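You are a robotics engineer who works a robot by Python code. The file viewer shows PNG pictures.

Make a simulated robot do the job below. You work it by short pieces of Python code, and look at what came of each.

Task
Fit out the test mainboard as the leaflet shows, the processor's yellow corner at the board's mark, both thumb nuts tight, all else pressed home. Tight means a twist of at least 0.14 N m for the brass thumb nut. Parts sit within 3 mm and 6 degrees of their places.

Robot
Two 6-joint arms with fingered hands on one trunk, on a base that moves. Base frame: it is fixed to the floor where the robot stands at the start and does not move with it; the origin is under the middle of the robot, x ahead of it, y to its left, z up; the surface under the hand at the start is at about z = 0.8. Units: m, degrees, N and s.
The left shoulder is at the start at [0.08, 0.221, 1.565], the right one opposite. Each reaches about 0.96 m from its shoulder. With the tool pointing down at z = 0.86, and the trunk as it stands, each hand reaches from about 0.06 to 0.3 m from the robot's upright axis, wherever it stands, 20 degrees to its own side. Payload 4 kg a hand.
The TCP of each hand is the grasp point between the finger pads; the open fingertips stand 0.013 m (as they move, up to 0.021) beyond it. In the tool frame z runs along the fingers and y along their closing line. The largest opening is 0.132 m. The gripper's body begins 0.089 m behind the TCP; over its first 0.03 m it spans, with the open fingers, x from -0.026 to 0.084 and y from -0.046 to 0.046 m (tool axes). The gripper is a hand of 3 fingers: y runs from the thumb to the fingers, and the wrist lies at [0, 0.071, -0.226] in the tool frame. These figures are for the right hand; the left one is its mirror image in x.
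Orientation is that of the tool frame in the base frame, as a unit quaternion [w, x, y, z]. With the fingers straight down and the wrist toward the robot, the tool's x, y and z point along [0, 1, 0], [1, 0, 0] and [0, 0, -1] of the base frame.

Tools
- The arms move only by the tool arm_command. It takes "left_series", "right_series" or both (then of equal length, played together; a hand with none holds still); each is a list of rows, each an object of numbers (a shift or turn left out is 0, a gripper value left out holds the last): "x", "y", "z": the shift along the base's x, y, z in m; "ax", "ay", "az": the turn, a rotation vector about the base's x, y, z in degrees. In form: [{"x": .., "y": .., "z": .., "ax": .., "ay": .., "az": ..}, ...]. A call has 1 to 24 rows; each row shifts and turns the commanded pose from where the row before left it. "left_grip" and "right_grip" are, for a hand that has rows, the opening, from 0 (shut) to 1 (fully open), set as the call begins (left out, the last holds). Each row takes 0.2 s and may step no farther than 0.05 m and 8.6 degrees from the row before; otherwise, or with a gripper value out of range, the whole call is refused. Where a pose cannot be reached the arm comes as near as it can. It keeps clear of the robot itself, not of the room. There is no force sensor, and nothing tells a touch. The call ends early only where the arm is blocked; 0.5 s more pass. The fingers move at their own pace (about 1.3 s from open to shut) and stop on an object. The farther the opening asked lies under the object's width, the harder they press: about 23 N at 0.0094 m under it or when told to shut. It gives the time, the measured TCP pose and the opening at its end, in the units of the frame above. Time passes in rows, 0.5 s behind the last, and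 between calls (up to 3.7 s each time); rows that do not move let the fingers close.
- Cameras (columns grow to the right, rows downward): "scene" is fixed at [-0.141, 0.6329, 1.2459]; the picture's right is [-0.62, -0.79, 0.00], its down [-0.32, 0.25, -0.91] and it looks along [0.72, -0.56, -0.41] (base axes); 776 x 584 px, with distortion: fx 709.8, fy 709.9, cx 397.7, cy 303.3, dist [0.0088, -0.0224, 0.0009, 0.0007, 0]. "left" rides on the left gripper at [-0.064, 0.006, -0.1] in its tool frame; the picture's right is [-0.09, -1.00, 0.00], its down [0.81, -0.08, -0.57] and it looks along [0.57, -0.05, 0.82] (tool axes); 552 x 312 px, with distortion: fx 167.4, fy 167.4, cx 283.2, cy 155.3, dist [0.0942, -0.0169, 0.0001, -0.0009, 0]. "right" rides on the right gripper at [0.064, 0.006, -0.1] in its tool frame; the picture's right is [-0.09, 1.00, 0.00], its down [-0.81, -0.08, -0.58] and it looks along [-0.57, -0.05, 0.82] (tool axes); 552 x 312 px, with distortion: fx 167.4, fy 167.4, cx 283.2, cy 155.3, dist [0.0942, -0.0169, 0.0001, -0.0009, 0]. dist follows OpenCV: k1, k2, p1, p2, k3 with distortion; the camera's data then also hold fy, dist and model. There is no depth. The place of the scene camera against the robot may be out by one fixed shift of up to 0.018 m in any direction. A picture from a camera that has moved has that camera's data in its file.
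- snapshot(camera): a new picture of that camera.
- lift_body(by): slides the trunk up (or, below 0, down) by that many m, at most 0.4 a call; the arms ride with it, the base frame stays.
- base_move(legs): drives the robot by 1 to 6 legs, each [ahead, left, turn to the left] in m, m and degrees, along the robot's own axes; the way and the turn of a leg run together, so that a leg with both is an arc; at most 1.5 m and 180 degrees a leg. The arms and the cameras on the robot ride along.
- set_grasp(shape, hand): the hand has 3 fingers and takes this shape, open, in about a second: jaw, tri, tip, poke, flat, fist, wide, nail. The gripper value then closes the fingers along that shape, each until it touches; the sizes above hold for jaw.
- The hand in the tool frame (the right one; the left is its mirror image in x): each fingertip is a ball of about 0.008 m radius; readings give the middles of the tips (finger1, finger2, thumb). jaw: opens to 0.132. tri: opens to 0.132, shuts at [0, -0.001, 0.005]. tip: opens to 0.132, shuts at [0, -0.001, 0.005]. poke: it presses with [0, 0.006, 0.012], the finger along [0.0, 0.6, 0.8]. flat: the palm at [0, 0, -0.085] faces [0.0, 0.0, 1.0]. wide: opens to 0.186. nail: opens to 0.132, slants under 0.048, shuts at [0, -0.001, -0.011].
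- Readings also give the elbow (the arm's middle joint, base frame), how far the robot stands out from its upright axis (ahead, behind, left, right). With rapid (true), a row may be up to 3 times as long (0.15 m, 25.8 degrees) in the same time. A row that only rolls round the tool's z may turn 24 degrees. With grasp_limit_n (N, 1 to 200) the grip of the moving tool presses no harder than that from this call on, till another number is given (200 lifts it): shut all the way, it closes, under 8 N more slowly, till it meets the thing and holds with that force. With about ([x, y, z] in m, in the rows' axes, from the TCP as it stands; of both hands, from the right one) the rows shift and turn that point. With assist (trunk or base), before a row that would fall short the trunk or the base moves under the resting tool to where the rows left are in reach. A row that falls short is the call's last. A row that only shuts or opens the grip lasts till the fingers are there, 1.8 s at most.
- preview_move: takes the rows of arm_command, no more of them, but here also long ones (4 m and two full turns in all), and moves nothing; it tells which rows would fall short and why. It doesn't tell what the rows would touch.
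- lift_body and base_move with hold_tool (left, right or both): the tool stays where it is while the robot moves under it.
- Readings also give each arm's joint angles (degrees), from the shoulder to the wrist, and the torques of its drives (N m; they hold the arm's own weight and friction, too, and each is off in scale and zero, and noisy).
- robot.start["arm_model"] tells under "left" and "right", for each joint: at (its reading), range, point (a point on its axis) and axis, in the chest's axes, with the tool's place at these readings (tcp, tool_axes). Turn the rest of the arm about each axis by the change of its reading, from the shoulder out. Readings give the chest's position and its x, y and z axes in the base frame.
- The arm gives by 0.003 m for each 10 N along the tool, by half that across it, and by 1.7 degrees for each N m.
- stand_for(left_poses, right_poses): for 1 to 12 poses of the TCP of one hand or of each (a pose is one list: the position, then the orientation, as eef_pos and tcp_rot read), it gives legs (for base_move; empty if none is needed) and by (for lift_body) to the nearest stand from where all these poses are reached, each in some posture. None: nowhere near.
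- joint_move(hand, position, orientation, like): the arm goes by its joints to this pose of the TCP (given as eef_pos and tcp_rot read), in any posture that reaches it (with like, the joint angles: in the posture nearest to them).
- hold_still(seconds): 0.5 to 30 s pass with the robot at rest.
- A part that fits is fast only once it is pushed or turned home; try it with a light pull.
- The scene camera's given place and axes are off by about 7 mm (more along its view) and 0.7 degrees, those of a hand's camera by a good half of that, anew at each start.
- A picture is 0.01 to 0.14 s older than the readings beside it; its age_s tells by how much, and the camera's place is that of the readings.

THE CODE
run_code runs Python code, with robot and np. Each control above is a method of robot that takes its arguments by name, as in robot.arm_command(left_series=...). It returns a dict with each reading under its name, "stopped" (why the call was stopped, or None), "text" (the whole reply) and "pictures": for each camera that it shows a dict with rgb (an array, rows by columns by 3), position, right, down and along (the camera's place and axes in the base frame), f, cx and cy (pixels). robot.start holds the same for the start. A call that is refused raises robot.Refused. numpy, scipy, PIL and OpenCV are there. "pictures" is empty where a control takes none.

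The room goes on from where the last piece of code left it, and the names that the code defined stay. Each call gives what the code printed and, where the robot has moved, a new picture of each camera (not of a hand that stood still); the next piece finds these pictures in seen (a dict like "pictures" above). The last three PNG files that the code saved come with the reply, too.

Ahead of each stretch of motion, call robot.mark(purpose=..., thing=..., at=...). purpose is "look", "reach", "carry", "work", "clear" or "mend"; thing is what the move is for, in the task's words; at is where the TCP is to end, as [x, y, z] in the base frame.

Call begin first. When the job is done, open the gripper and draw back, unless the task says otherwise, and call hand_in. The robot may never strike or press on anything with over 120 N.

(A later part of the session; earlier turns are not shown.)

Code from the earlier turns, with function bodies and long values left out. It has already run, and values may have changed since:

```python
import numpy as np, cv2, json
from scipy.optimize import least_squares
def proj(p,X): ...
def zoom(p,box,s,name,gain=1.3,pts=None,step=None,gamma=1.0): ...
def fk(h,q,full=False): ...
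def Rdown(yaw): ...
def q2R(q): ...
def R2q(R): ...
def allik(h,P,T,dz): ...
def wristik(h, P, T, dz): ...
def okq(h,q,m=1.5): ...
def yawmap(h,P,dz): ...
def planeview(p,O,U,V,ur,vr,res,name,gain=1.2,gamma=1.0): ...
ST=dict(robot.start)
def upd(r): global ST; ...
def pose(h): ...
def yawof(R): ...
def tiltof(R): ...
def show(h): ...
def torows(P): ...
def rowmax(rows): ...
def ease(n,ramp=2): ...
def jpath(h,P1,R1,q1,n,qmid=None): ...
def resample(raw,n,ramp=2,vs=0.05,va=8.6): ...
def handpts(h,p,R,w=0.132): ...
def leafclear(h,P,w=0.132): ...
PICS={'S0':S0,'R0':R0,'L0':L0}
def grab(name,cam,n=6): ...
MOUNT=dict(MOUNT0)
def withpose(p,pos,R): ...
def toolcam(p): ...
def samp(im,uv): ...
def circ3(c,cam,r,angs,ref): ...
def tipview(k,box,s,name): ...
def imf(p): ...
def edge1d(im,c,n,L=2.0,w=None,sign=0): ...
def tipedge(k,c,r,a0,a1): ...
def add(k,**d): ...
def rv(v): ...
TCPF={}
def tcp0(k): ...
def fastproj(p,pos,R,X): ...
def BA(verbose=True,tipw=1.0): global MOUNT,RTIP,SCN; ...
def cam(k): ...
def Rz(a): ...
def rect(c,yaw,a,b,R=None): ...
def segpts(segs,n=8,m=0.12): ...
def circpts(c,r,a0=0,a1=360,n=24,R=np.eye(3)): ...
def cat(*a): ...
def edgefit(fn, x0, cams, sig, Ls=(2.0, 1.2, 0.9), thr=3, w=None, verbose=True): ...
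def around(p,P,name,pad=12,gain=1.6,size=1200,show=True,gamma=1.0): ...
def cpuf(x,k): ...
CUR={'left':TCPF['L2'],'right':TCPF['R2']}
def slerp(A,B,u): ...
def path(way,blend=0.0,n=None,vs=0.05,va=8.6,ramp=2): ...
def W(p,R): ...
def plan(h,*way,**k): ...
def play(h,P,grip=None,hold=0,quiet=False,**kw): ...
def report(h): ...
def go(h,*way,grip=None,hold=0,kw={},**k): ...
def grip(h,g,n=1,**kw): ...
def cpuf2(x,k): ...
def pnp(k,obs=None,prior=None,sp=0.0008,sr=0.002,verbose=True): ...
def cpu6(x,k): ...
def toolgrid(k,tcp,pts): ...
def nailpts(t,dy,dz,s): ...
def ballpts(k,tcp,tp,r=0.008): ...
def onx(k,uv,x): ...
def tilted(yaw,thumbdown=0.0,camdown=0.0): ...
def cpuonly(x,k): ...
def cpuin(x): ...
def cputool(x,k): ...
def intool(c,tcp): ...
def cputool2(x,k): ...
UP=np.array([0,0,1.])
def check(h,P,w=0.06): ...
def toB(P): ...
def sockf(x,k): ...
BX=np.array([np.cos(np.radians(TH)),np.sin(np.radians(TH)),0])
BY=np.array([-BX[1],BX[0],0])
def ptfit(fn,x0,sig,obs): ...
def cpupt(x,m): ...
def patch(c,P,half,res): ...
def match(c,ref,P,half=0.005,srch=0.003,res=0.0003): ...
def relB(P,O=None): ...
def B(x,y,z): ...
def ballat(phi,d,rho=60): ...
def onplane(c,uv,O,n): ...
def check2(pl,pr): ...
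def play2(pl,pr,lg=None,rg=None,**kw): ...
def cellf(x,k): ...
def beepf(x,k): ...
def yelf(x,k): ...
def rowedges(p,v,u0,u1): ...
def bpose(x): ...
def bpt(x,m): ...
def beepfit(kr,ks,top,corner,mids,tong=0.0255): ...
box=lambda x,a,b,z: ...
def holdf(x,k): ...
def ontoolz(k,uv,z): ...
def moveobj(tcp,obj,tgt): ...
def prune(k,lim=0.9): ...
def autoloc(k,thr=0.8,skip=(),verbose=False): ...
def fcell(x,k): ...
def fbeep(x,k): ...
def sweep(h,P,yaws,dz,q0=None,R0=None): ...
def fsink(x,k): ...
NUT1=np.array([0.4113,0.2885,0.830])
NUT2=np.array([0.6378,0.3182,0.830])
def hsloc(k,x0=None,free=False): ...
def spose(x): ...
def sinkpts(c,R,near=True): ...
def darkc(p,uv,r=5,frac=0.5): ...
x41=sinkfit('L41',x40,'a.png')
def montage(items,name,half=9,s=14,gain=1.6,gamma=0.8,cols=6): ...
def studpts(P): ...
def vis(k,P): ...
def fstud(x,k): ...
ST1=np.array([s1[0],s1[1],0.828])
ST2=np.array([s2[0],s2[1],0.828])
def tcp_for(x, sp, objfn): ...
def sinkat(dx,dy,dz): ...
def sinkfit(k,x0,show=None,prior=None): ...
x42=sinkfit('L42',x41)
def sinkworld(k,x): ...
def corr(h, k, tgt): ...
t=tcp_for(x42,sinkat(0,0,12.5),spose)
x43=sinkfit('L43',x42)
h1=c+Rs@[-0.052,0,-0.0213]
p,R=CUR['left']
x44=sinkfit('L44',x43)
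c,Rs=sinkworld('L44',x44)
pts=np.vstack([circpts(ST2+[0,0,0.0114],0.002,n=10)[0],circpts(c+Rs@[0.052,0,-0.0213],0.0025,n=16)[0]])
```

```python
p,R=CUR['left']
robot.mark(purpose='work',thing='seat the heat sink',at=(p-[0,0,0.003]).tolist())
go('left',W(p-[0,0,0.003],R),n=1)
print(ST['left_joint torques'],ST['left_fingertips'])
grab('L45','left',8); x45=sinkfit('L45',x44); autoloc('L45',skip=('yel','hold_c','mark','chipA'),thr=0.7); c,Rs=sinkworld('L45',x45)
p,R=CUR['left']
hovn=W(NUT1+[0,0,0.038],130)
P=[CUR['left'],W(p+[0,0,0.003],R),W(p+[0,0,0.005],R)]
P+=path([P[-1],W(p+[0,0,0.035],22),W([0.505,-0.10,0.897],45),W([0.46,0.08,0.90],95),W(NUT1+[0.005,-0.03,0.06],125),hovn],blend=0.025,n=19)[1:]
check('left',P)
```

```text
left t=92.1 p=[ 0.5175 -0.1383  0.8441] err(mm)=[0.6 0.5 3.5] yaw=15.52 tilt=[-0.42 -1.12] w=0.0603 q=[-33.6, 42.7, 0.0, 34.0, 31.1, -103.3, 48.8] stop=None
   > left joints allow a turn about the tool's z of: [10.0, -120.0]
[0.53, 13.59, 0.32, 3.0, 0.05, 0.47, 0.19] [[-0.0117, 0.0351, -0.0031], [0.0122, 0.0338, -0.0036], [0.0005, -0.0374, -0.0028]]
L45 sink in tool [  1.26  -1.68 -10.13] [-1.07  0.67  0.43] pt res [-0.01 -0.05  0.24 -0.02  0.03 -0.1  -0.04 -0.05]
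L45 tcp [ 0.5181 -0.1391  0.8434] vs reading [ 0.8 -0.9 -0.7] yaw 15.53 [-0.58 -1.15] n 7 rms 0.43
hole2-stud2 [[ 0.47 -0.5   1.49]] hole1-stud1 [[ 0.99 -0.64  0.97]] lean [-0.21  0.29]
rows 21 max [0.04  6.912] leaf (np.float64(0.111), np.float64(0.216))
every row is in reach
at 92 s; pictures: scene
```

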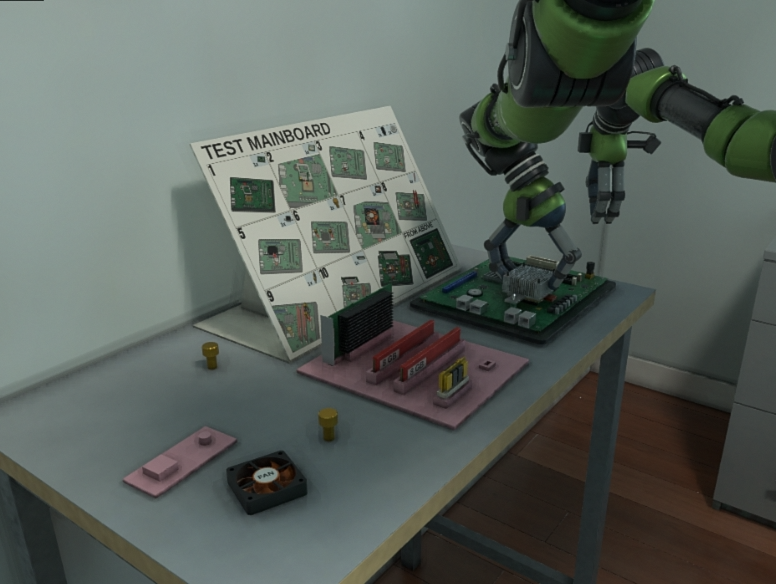

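```python
robot.mark(purpose='reach',thing='first brass thumb nut',at=(NUT1-[0,0,0.002]).tolist())
play('left',P,grip=0.08/0.132)
r=upd(robot.set_grasp(shape='jaw',hand='left')); report('left')
grab('L46','left',10); grab('S46','scene',16)
around(cam('L46'),[NUT1,NUT1-[0,0,0.03]],'a.png',pad=22,gain=1.5,size=900)
zoom(cam('S46'),(490,250,570,320),12,'b.png',gain=1.6,gamma=0.8)
```

```text
left t=97.6 p=[0.4098 0.288  0.8661] err(mm)=[-1.5 -0.5 -1.9] yaw=129.88 tilt=[-0.04  0.11] w=0.0799 q=[23.2, -11.0, 0.0, 113.0, 38.0, -88.7, 110.3] stop=None
   > left joints allow a turn about the tool's z of: [40.0, -50.0]
left t=98.5 p=[0.4097 0.2879 0.8659] err(mm)=[-1.6 -0.6 -2.1] yaw=129.99 tilt=[-0.04  0.11] w=0.1315 q=[23.2, -11.0, 0.0, 112.9, 38.0, -88.6, 110.3] stop=None
at 98 s; pictures: scene, left, a.png, b.png
```

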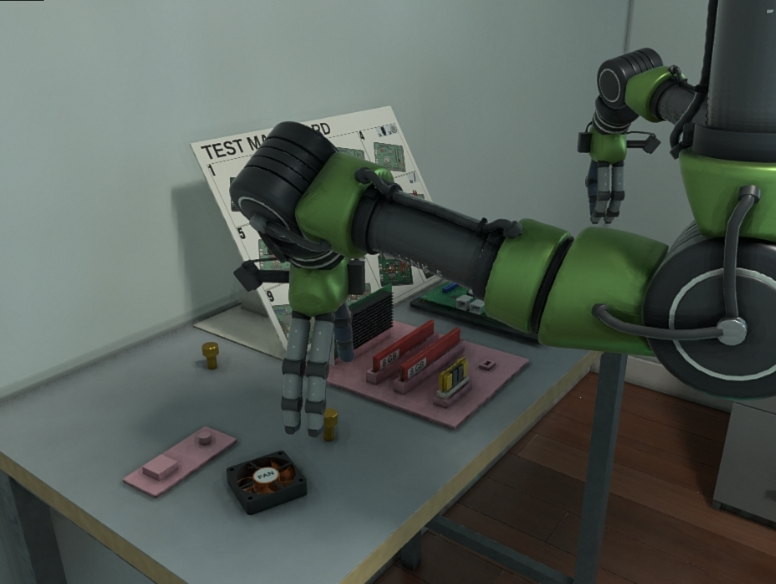

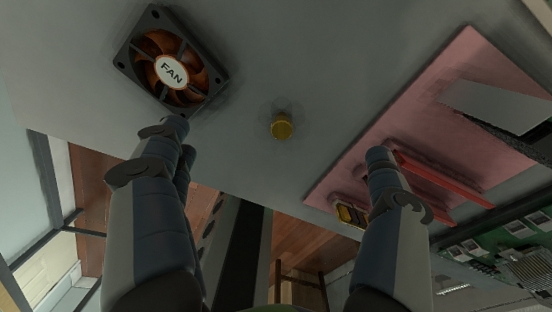

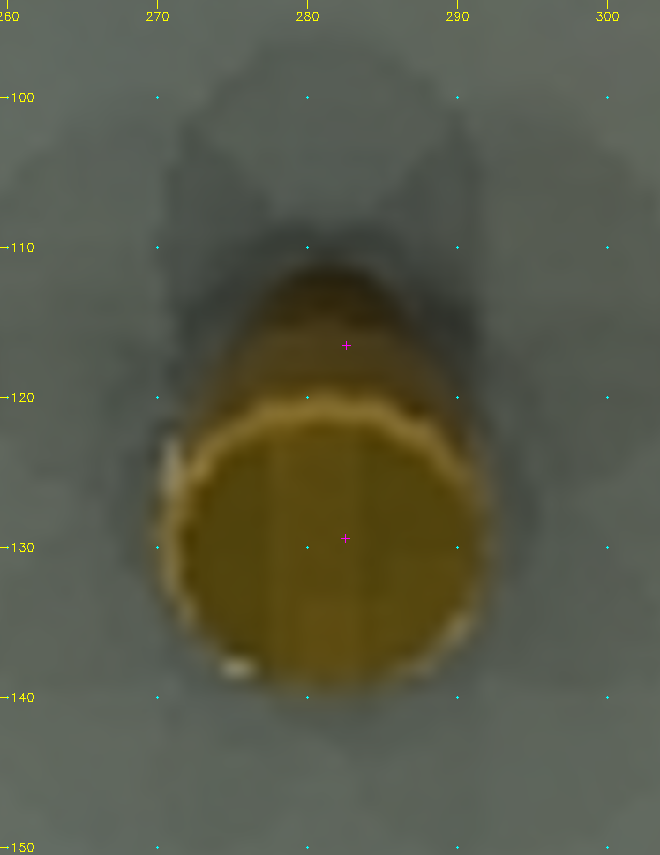

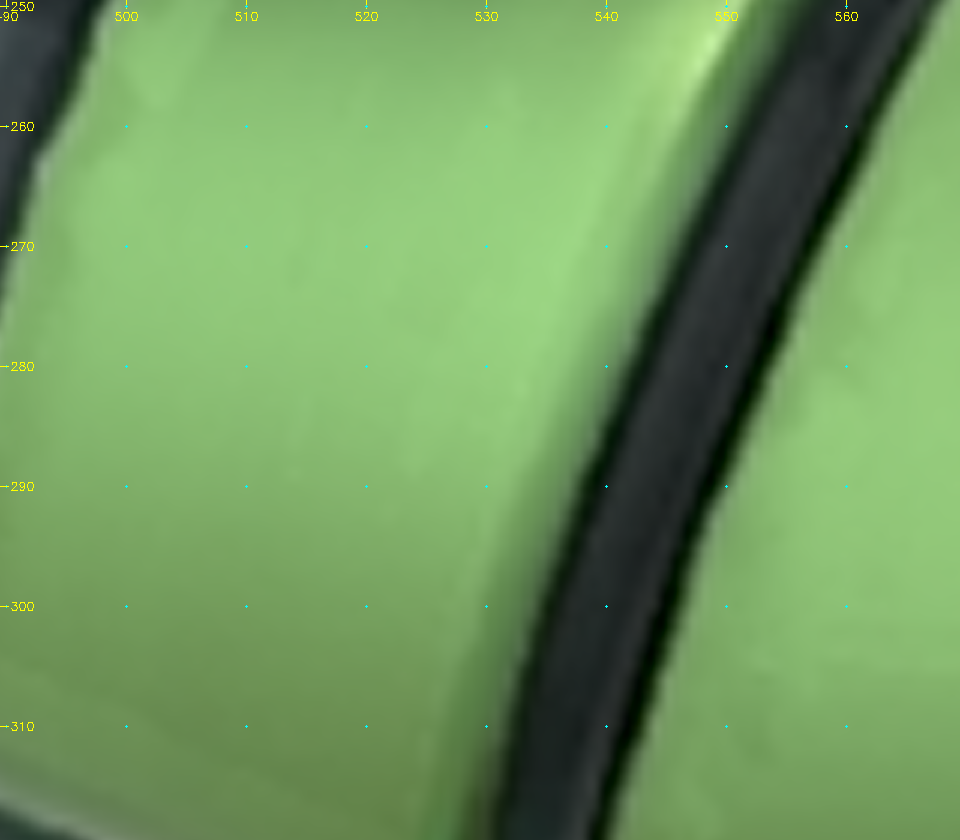

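```python
def cylsil(c,R,r,z0,z1,campos,top='full',bottom=True,n=14,sides=True):
    # cylinder along R[:,2] from z0 (low) to z1 (high), seen from campos
    d=R.T@(campos-c); a=np.degrees(np.arctan2(d[1],d[0])); ha=np.degrees(np.arccos(min(1,r/max(np.hypot(d[0],d[1]),r*1.01))))
    L=[]
    if top=='full': L.append(circpts(c+R[:,2]*z1,r,a+ha,a+360-ha,n=n,R=R))
    if bottom: L.append(circpts(c+R[:,2]*z0,r,a-ha+8,a+ha-8,n=n,R=R))
    if sides: L.append(segpts([(c+R@[r*np.cos(np.radians(a+s*ha)),r*np.sin(np.radians(a+s*ha)),z0],c+R@[r*np.cos(np.radians(a+s*ha)),r*np.sin(np.radians(a+s*ha)),z1]) for s in(-1,1)],4,0.25))
    return cat(*L)
def fnut(x,k):
    c=np.array([x[0],x[1],x[2]]); cp=cam(k)['position']; I=np.eye(3)
    return cat(cylsil(c,I,x[3],-x[4],-0.0006,cp,bottom=False),cylsil(c,I,x[5],-x[6],-x[6]+0.008,cp,top=None))
pnp('L39',obs=None) if False else None
xn2=edgefit(fnut,list(NUT2)+[0.010,0.012,0.006,0.030],{k:cam(k) for k in ('L38','S38')},[0.002,0.002,0.002,0.001,0.002,0.001,0.002],Ls=(1.5,1.0,0.8))
xn1=edgefit(fnut,[0.4107,0.2893,0.830]+[0.010,0.012,0.006,0.030],{k:cam(k) for k in ('L46','S38','L38')},[0.002,0.002,0.002,0.001,0.002,0.001,0.002],Ls=(1.5,1.0,0.8))
around(cam('L46'),fnut(xn1,'L46')[0],'a.png',pad=8,gain=1.8,size=600)
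around(cam('S38'),fnut(xn1,'S38')[0],'b.png',pad=8,gain=1.5,size=600)
around(cam('L38'),fnut(xn2,'L38')[0],'c.png',pad=8,gain=1.5,size=600)
```

```text
fit [0.63754, 0.31854, 0.83056, 0.01002, 0.012, 0.0058, 0.03205] sd [5e-05, 6e-05, 0.00011, 6e-05, 0.002, 7e-05, 0.00017] rms px 0.13 {'L38': '44/44', 'S38': '44/44'}
fit [0.41055, 0.28899, 0.83138, 0.00945, 0.012, 0.00582, 0.03207] sd [7e-05, 6e-05, 0.00011, 7e-05, 0.002, 8e-05, 0.00017] rms px 0.25 {'L46': '44/44', 'S38': '44/44', 'L38': '44/44'}
at 98 s; pictures: a.png, b.png, c.png
```

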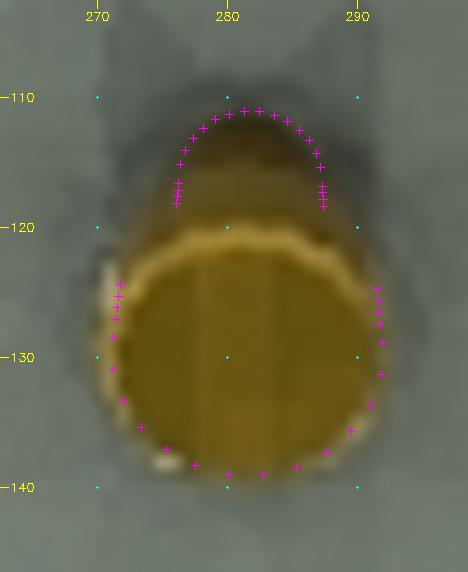

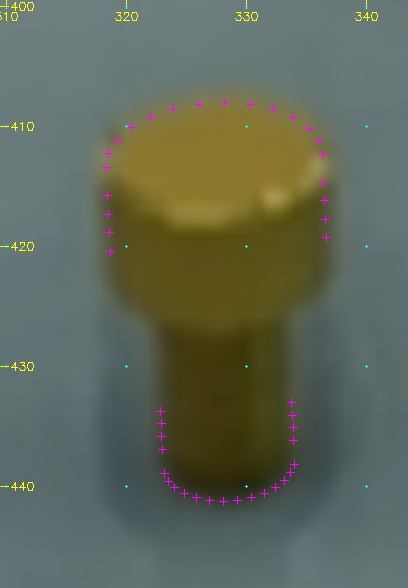

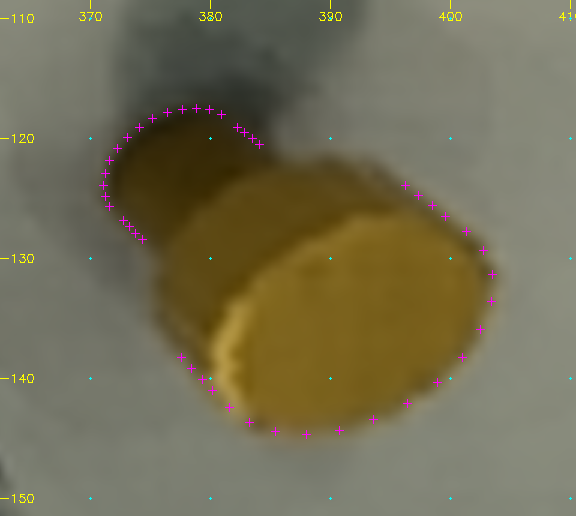

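```python
xn1=edgefit(fnut,[0.4106,0.2891,0.831,0.010,0.012,0.0058,0.0318],{k:cam(k) for k in ('L46',)},[0.002,0.002,0.0002,0.0001,0.002,0.0001,0.0002],Ls=(1.0,0.8))
N1=np.array([xn1[0],xn1[1],0.831]); NUT2=np.array([0.63754,0.31854,0.831])
CUR['left']=tcp0('L46'); Rg=tilted(130,2.0)
NIN=np.array([0,0.0018,0.0045])   # point of the nut's axis at ball height, in the tool
g=N1-[0,0,0.0052]-Rg@NIN
robot.mark(purpose='reach',thing='first brass thumb nut',at=g.tolist())
go('left',W(g+[0,0,0.022],Rg),W(g,Rg),n=6,grip=0.026/0.132)
grab('L47','left',10); grab('S47','scene',12)
print(ST['left_fingertips'])
def npose(x): return np.array(x[:3]),rv(np.radians([x[3],x[4],0]))@np.diag([-1.,1,-1])
def fnut_t(x,k):
    c,R=npose(x); cp=MOUNT['left'][0]
    return cat(circpts(c-R[:,2]*0.0005,0.0097,0,360,n=28,R=R),cylsil(c,R,0.0058,-0.0318,-0.024,cp,top=None,sides=False))
P,R=tcp0('L47'); c0=R.T@(N1-P); print(c0)
tc=toolcam(PICS['L47']); around(tc,fnut_t(list(c0)+[-2,0],0)[0],'a.png',pad=22,gain=1.8,size=900,gamma=0.8)
zoom(cam('S47'),(295,385,360,450),12,'b.png',gain=1.5)
```

```text
fit [0.41021, 0.28924, 0.83095, 0.00989, 0.01199, 0.00585, 0.03153] sd [0.00012, 0.00012, 0.00021, 7e-05, 0.002, 8e-05, 0.00035] rms px 0.22 {'L46': '44/44'}
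left t=100.2 p=[0.412  0.2896 0.8318] err(mm)=[0.5 1.9 1.6] yaw=129.99 tilt=[-1.09  1.31] w=0.0316 q=[22.0, -10.7, 0.0, 107.0, 36.3, -83.8, 108.0] stop=None
   > left joints allow a turn about the tool's z of: [50.0, -50.0]
[[-0.0118, 0.0227, 0.0048], [0.0123, 0.0237, 0.0051], [0.0001, -0.0242, 0.0037]]
[0.0019 0.0013 0.0005]
at 100 s; pictures: scene, left, a.png, b.png
```

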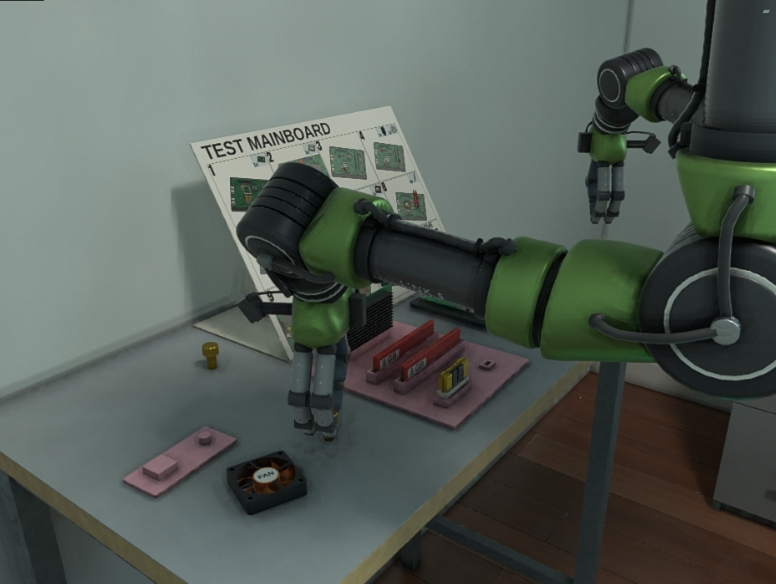

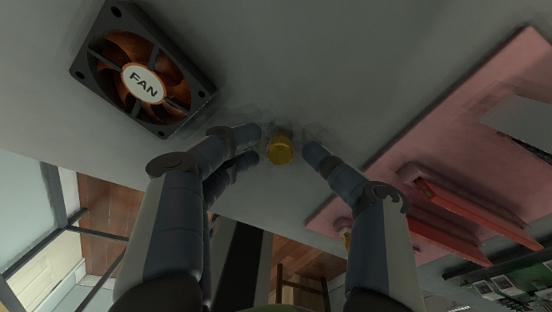

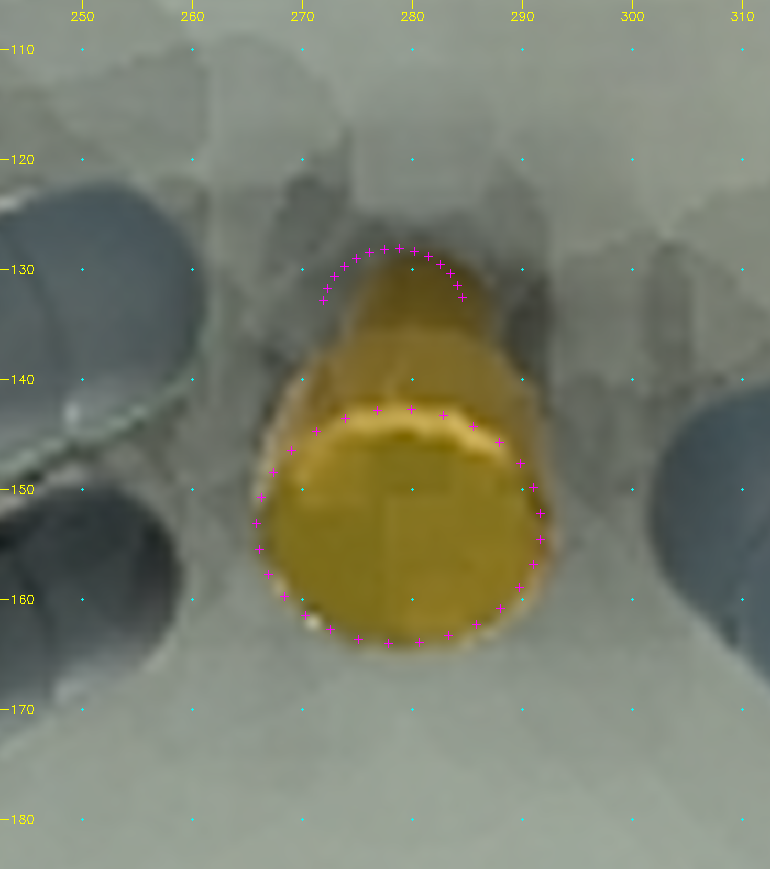

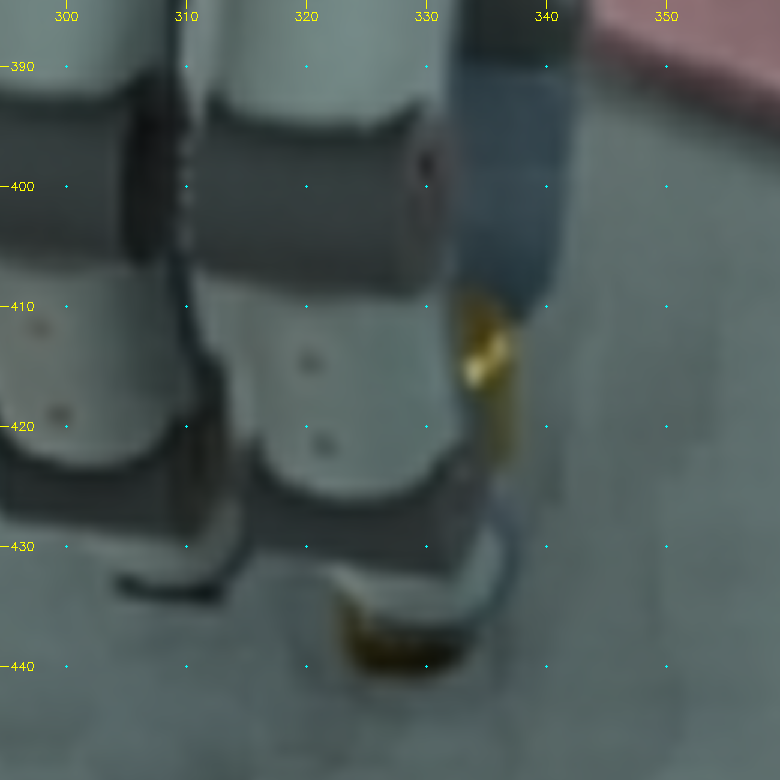

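```python
def nut_in_tool_standing(k,N):
    P,R=tcp0(k); tc=toolcam(PICS[k]); c0=R.T@(N-P); up=R.T@UP
    tx=np.degrees(np.arcsin(up[1])); ty=-np.degrees(np.arcsin(up[0]))
    x=edgefit(fnut_t,list(c0)+[tx,ty],{k:tc},[0.002,0.002,0.0005,0.2,0.2],Ls=(1.5,1.0,0.8),verbose=False)
    print(k,'nut top in tool',(x[:3]*1e3).round(2),x[3:].round(2),'pred',(c0*1e3).round(1),npose(x)[1][:,2].round(3),up.round(3)); return x
x=nut_in_tool_standing('L47',N1)
p,R=CUR['left']; d=R@(x[:3]-np.array([0,0.0016,-0.0007])); print(d*1e3)
go('left',W(p+d,R),n=1,grip=0.022/0.132)
grab('L48','left',10); x=nut_in_tool_standing('L48',N1); print(ST['left_fingertips'])
tc=toolcam(PICS['L48']); around(tc,fnut_t(x,0)[0],'a.png',pad=22,gain=1.8,size=900,gamma=0.8)
```

```text
L47 nut top in tool [ 1.4   1.04 -0.23] [1.67 0.27] pred [1.9 1.3 0.5] [-0.005  0.029 -1.   ] [-0.001  0.029 -1.   ]
[-0.7217 -1.3185 -0.4882]
left t=101.1 p=[0.4123 0.2873 0.8315] err(mm)=[1.6 0.9 1.8] yaw=129.99 tilt=[-1.09  1.31] w=0.0211 q=[21.7, -10.9, 0.0, 107.2, 36.3, -83.7, 108.2] stop=None
   > left joints allow a turn about the tool's z of: [50.0, -50.0]
L48 nut top in tool [-0.06  2.65  0.13] [ 1.64 -0.07] pred [0.5 2.5 0.4] [ 0.001  0.029 -1.   ] [-0.001  0.03  -1.   ]
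[[-0.0124, 0.0166, 0.0036], [0.0117, 0.0168, 0.0043], [-0.0006, -0.0154, 0.0026]]
at 101 s; pictures: scene, left, a.png
```

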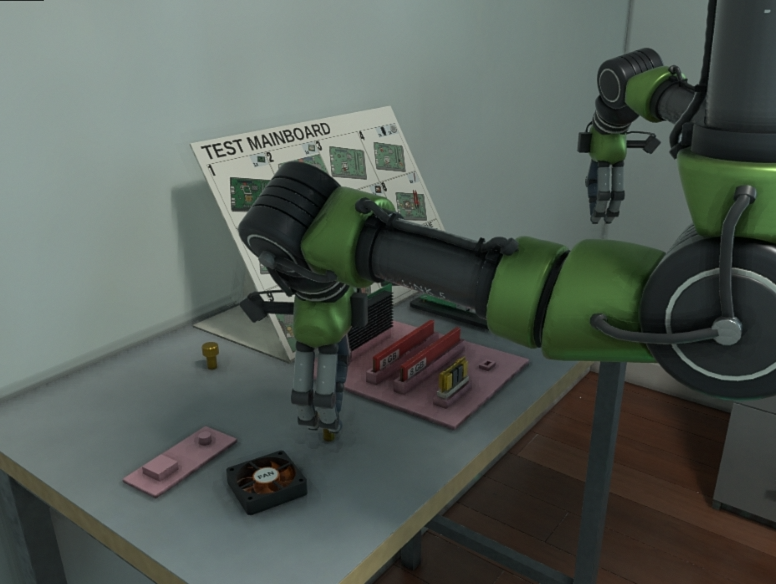

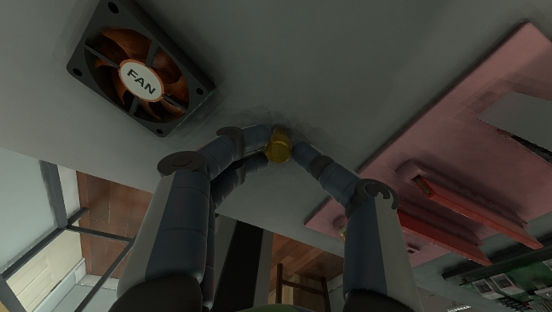

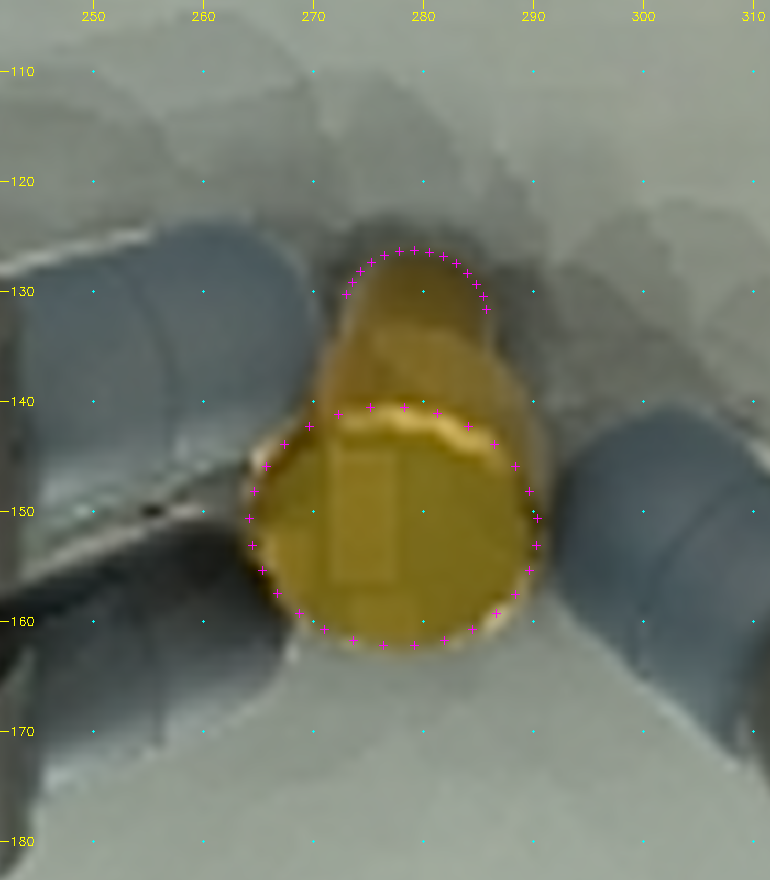

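```python
p,R=CUR['left']
go('left',W(p-[0,0,0.002],R),n=1)
print(ST['left_fingertips'])
grab('L49','left',6); x=nut_in_tool_standing('L49',N1)
grip('left',0.0,n=1,grasp_limit_n=8)
grab('L50','left',10); x=nut_in_tool_standing('L50',N1); print(ST['left_fingertips'])
x50=edgefit(fnut_t,x,{'L50':toolcam(PICS['L50'])},[0.002,0.002,0.0005,4,4],Ls=(1.5,1.0,0.8))
tc=toolcam(PICS['L50']); around(tc,fnut_t(x50,0)[0],'a.png',pad=22,gain=1.8,size=900,gamma=0.8)
```

```text
left t=101.7 p=[0.4116 0.287  0.8293] err(mm)=[0.9 0.6 1.6] yaw=129.88 tilt=[-1.09  1.31] w=0.0217 q=[21.7, -11.0, 0.0, 106.9, 36.3, -83.4, 108.0] stop=None
   > left joints allow a turn about the tool's z of: [50.0, -50.0]
[[-0.0116, 0.0191, 0.0054], [0.012, 0.0195, 0.0052], [0.0001, -0.0205, 0.0043]]
L49 nut top in tool [-0.64  2.06 -2.1 ] [1.6 0. ] pred [-0.8  2.7 -1.9] [-0.     0.028 -1.   ] [-0.    0.03 -1.  ]
left t=102.7 p=[0.4117 0.287  0.829 ] err(mm)=[1.  0.6 1.3] yaw=129.88 tilt=[-1.09  1.31] w=0.0116 q=[21.7, -11.0, 0.0, 106.8, 36.3, -83.4, 107.9] stop=None
   > left joints allow a turn about the tool's z of: [50.0, -50.0]
L50 nut top in tool [-0.58  1.82 -2.84] [1.59 0.02] pred [-0.8  2.8 -2.2] [-0.     0.028 -1.   ] [-0.    0.03 -1.  ]
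[[-0.0127, 0.013, 0.005], [0.0117, 0.0122, 0.0049], [0.0002, -0.0145, 0.0041]]
fit [-0.00062, 0.00173, -0.00285, 1.62135, 0.31144] sd [0.00024, 8e-05, 0.00035, 0.28008, 0.26868] rms px 0.24 {'L50': '42/42'}
at 103 s; pictures: scene, left, a.png
```

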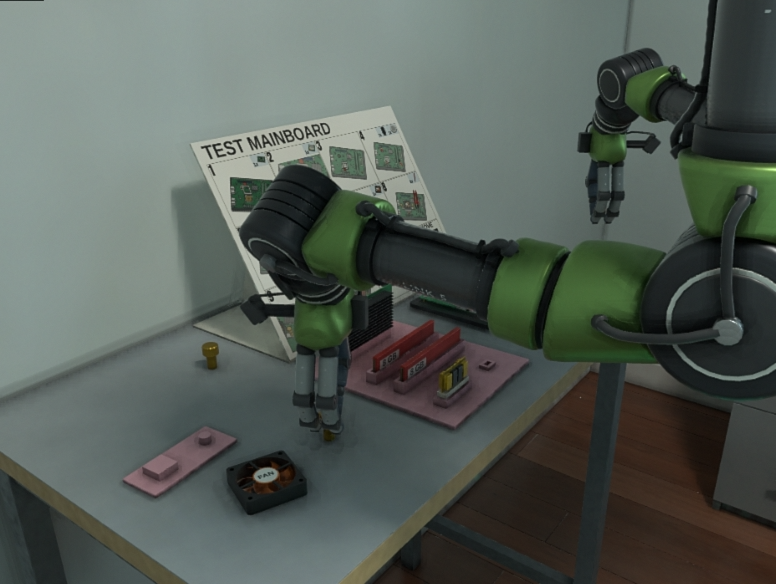

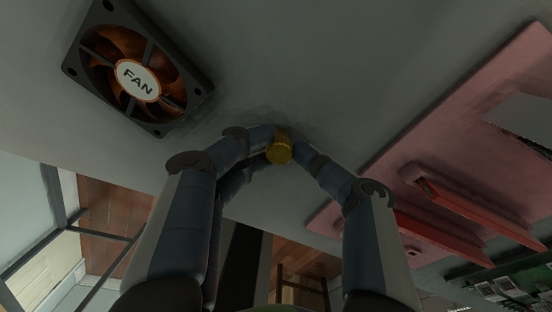

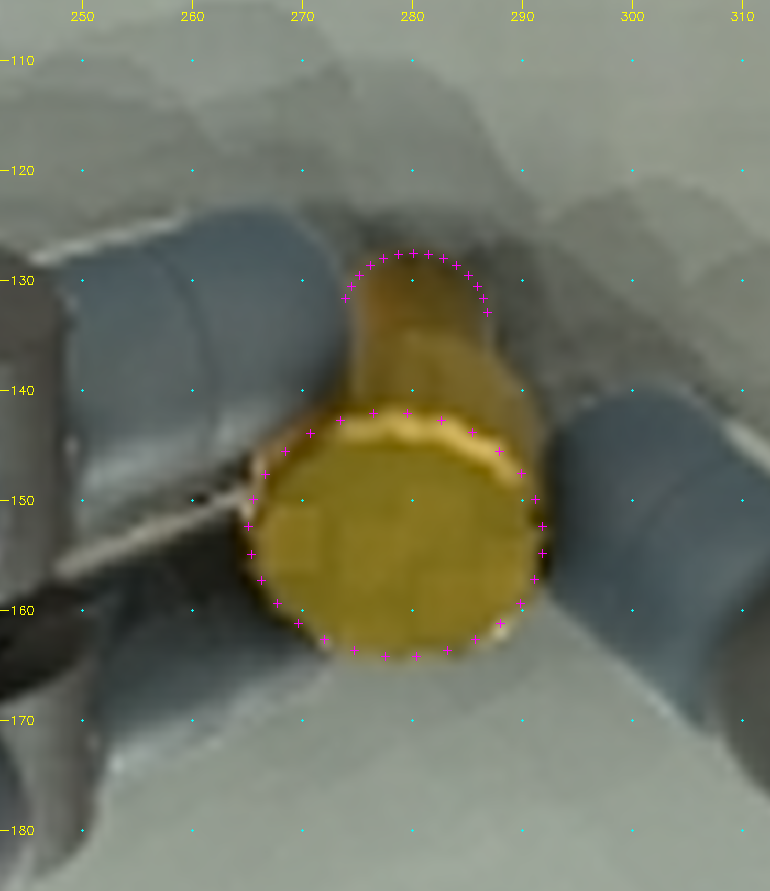

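```python
NL=0.0316
def nut_tcp(x,top,yaw):
    c,Rn=npose(x); a=Rn[:,2]   # axis in tool
    R=Rdown(yaw); w=R@a; ax=np.cross(w,UP); R=rv(ax)@R
    return (np.array(top)-R@c,R)
TIP1=np.array([ST1[0],ST1[1],0.8394]); TIP2=np.array([ST2[0],ST2[1],0.8394])
hov=nut_tcp(x50,TIP1+[0,0,NL+0.006],128); print(hov[0],tiltof(hov[1]))
p,R=CUR['left']
P=plan('left',W(p+[0,0,0.04],R),W([0.425,0.22,0.895],R),W(hov[0]+[-0.01,0.04,0.017],hov[1]),hov,blend=0.03,n=15)
check('left',P)
robot.mark(purpose='carry',thing='first thumb nut to the left stud',at=hov[0].tolist())
play('left',P)
grab('L51','left',10); grab('S51','scene',20); print(ST['left_fingertips'])
autoloc('L51',skip=('yel','hold_c','mark'),thr=0.75)
tc=toolcam(PICS['L51'])
x51=edgefit(fnut_t,x50,{'L51':tc},[0.002,0.002,0.0005,4,4],Ls=(1.5,1.0,0.8))
def nutworld(k,x,TIP):
    P,R=TCPF[k]; c,Rn=npose(x); c=P+R@c; Rn=R@Rn; b=c-Rn[:,2]*NL
    print('nut bottom - stud tip',relB(b,TIP),'top',relB(c,TIP),'lean',np.degrees([Rn[:,2]@BX,Rn[:,2]@BY]).round(1)); return c,Rn,b
c,Rn,b=nutworld('L51',x51,TIP1)
pts=np.vstack([circpts(c,0.0097,n=20,R=Rn)[0],circpts(b,0.0058,n=16,R=Rn)[0],circpts(TIP1,0.002,n=8)[0],circpts(TIP1-[0,0,0.007],0.002,n=8)[0]])
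around(cam('L51'),pts,'a.png',pad=16,gain=1.8,size=900,gamma=0.8)
around(cam('S51'),pts,'b.png',pad=10,gain=1.6,size=900,gamma=0.8)
```

```text
[ 0.5023 -0.0893  0.8741] [-0.7526  1.469 ]
rows 15 max [0.033 0.245] leaf (np.float64(0.115), np.float64(0.249))
every row is in reach
left t=107.0 p=[ 0.5058 -0.0894  0.8748] err(mm)=[ 3.5 -0.1  0.7] yaw=128.18 tilt=[-0.45  1.3 ] w=0.0127 q=[-34.2, 12.3, 0.0, 88.4, 11.8, -63.7, 160.4] stop=None
   > left joints allow a turn about the tool's z of: [100.0, -10.0]
[[-0.0127, 0.013, 0.005], [0.0122, 0.0118, 0.0049], [0.0002, -0.0145, 0.0041]]
L51 tcp [ 0.5048 -0.089   0.8744] vs reading [-0.5 -0.1  0.3] yaw 128.10 [-0.5   1.19] n 13 rms 0.35
fit [-0.00101, 0.00203, -0.00337, 3.1738, 2.04652] sd [0.00028, 9e-05, 0.00042, 0.27186, 0.256] rms px 0.27 {'L51': '42/42'}
nut bottom - stud tip [[ 2.27 -1.31  6.86]] top [[ 2.74  0.03 38.43]] lean [0.8 2.4]
at 107 s; pictures: scene, left, a.png, b.png
```

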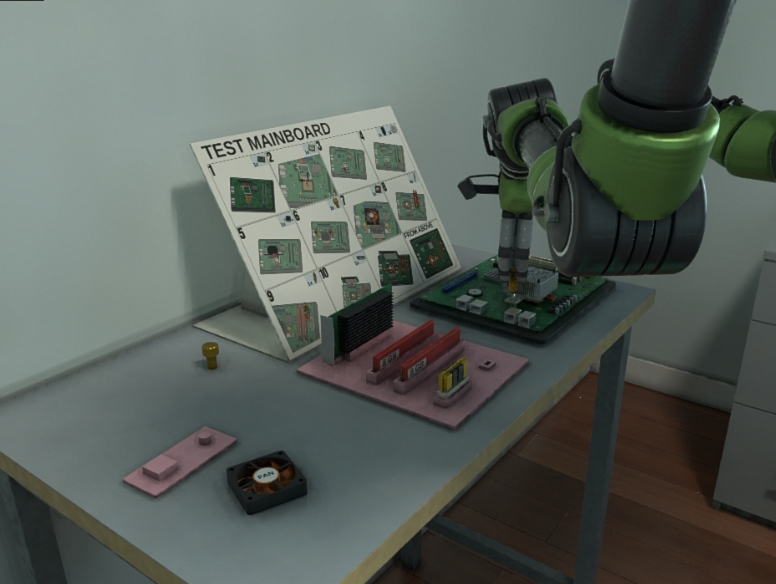

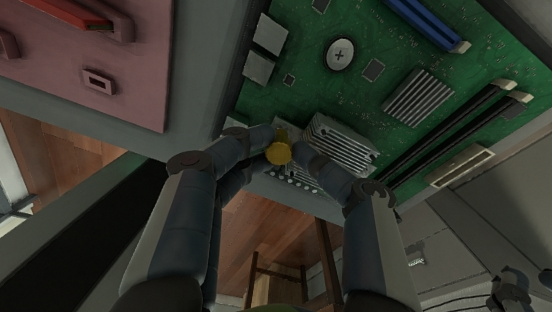

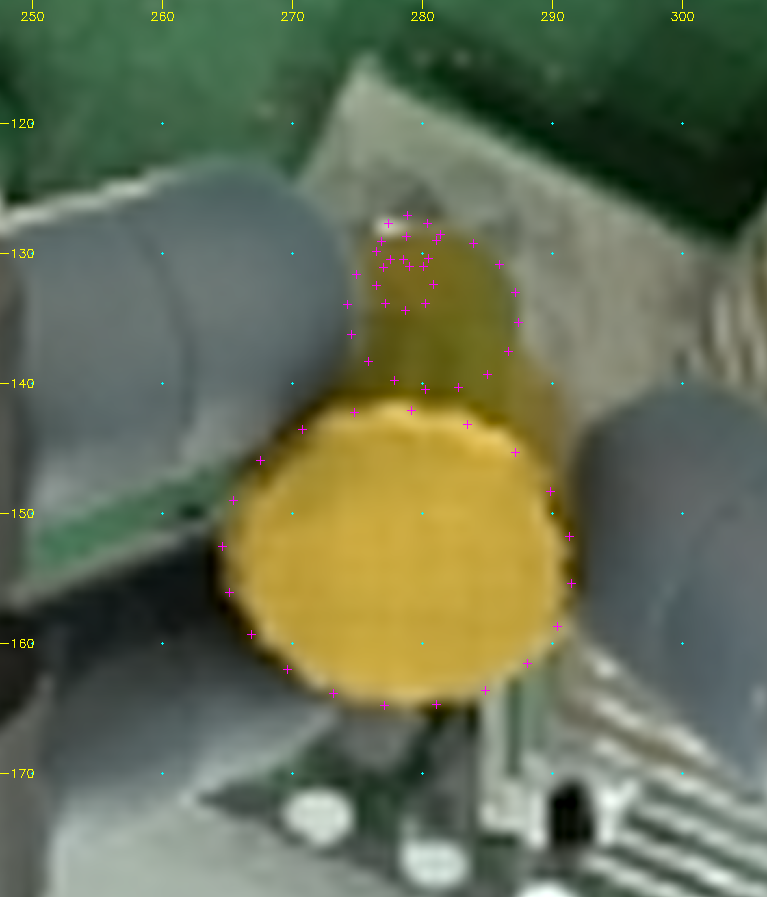

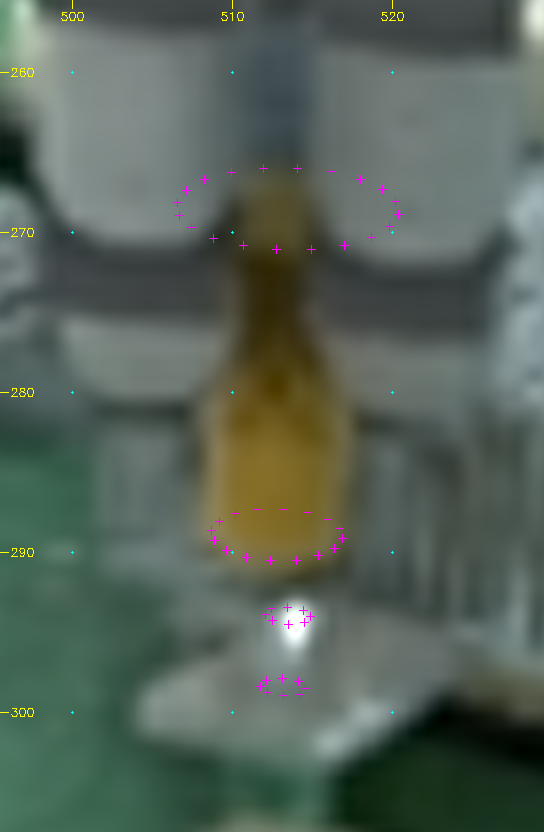

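```python
xm=np.array(x51); xm[2]=-0.0030; xm[0]=-0.0008; xm[4]=1.2; xm[3]=2.9
t=nut_tcp(xm,TIP1+[0,0,NL+0.0015],128)
go('left',corr('left','L51',t),n=2)
grab('L52','left',10); grab('S52','scene',20); print(ST['left_fingertips'])
autoloc('L52',skip=('yel','hold_c','mark'),thr=0.75)
def nutfit(k,ks,x0,TIP,show=True):
    P,R=TCPF[k]
    def f(x,kk):
        c,Rn=npose(x); c=P+R@c; Rn=R@Rn; cp=cam(kk)['position']
        if kk==k: return cat(circpts(c-Rn[:,2]*0.0005,0.0097,0,360,n=28,R=Rn),cylsil(c,Rn,0.0058,-NL,-0.024,cp,top=None,sides=False))
        return cylsil(c,Rn,0.0058,-NL,-0.02,cp,top=None,n=6)
    x=edgefit(f,x0,{kk:cam(kk) for kk in [k]+ks},[0.001,0.001,0.0005,2,2],Ls=(1.3,1.0,0.8))
    c,Rn,b=nutworld(k,x,TIP)
    if show:
        pts=np.vstack([circpts(c,0.0097,n=20,R=Rn)[0],circpts(b,0.0058,n=16,R=Rn)[0],circpts(TIP,0.002,n=8)[0],circpts(TIP-[0,0,0.007],0.002,n=8)[0]])
        around(cam(k),pts,'a.png',pad=14,gain=1.8,size=700,gamma=0.8)
        for kk,f_ in zip(ks,('b.png','c.png')): around(cam(kk),pts,f_,pad=8,gain=1.6,size=700,gamma=0.8)
    return x
x52=nutfit('L52',['S52'],xm,TIP1)
print(ST['left_joint torques'])
```

```text
left t=107.7 p=[ 0.5005 -0.0891  0.8693] err(mm)=[0.7 0.8 0.2] yaw=128.20 tilt=[-0.9   2.96] w=0.0127 q=[-35.0, 12.6, 0.0, 87.5, 10.3, -64.1, 161.2] stop=None
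   > left joints allow a turn about the tool's z of: [100.0, 0.0]
[[-0.0127, 0.013, 0.005], [0.0122, 0.0118, 0.0049], [0.0002, -0.0145, 0.0041]]
L52 tcp [ 0.5014 -0.0895  0.8699] vs reading [ 0.4 -0.2  0.6] yaw 128.18 [-0.82  2.75] n 13 rms 0.38
fit [-0.00119, 0.00201, -0.00362, 3.09894, 1.90329] sd [0.00013, 8e-05, 0.00018, 0.28584, 0.24448] rms px 0.26 {'L52': '42/42', 'S52': '14/14'}
nut bottom - stud tip [[-0.88  0.08  2.66]] top [[-0.54  0.48 34.26]] lean [0.6 0.7]
[0.29, 10.83, 0.2, 6.14, -0.01, 0.85, 0.33]
at 108 s; pictures: scene, left, a.png, b.png
```

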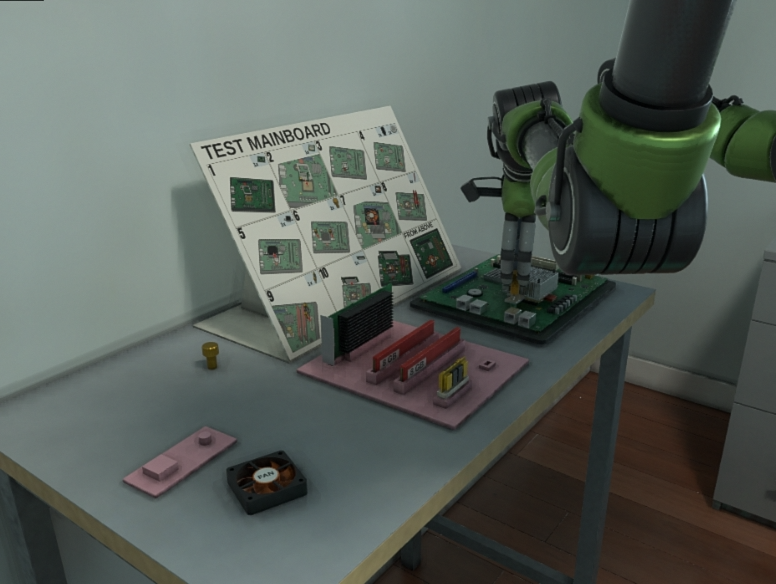

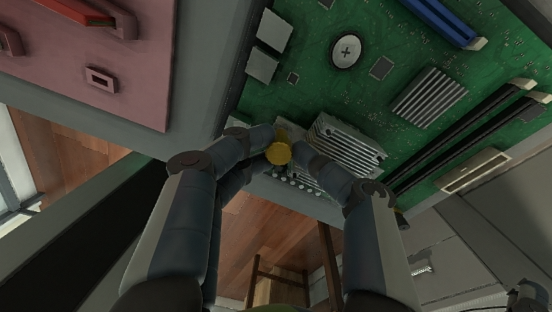

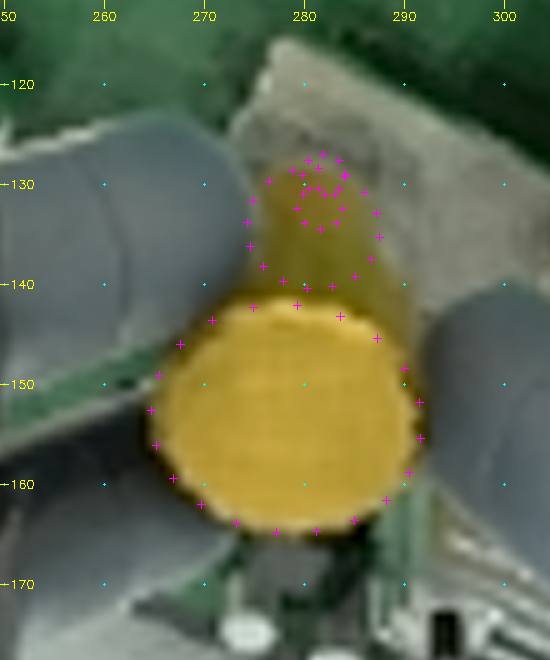

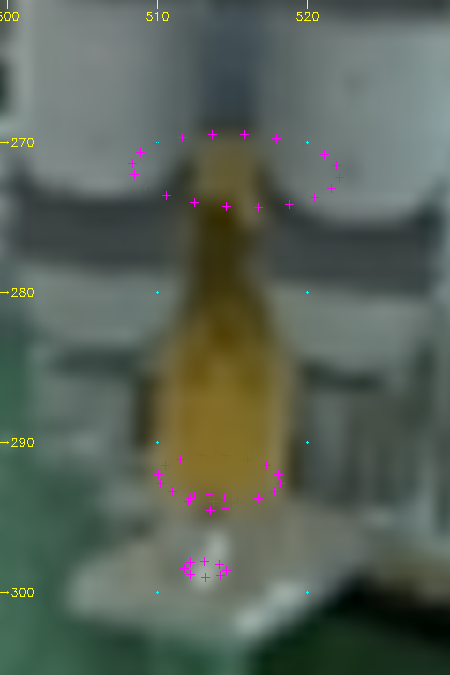

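```python
p,R=CUR['left']
play('left',[CUR['left'],W(p+0.001*BX-[0,0,0.002],R),W(p+0.001*BX-[0,0,0.0045],R),W(p+0.001*BX-[0,0,0.0065],R)])
grab('L53','left',10); grab('S53','scene',20); print(ST['left_fingertips'],ST['left_joint torques'])
autoloc('L53',skip=('yel','hold_c','mark'),thr=0.75)
x53=nutfit('L53',['S53'],x52,TIP1)
```

```text
left t=108.9 p=[ 0.5005 -0.0882  0.8641] err(mm)=[-0.3  1.4  1.5] yaw=128.20 tilt=[-0.72  2.78] w=0.0114 q=[-34.9, 12.6, 0.0, 86.3, 10.5, -62.9, 160.9] stop=None
   > left joints allow a turn about the tool's z of: [110.0, 0.0]
[[-0.0127, 0.013, 0.005], [0.0122, 0.0118, 0.0049], [0.0004, -0.0136, 0.0043]] [0.08, 10.39, 0.31, 5.44, 0.04, 0.35, 0.27]
L53 tcp [ 0.5023 -0.0888  0.863 ] vs reading [ 0.6 -0.8 -0.4] yaw 128.23 [-0.75  2.65] n 11 rms 0.48
fit [-0.00104, 0.00202, -0.00372, 4.06507, 1.70426] sd [0.00013, 9e-05, 0.00017, 0.28453, 0.24904] rms px 0.28 {'L53': '42/42', 'S53': '14/14'}
nut bottom - stud tip [[ 0.42 -0.11 -4.21]] top [[ 0.43  0.8  27.38]] lean [0.  1.6]
at 109 s; pictures: scene, left, a.png, b.png
```

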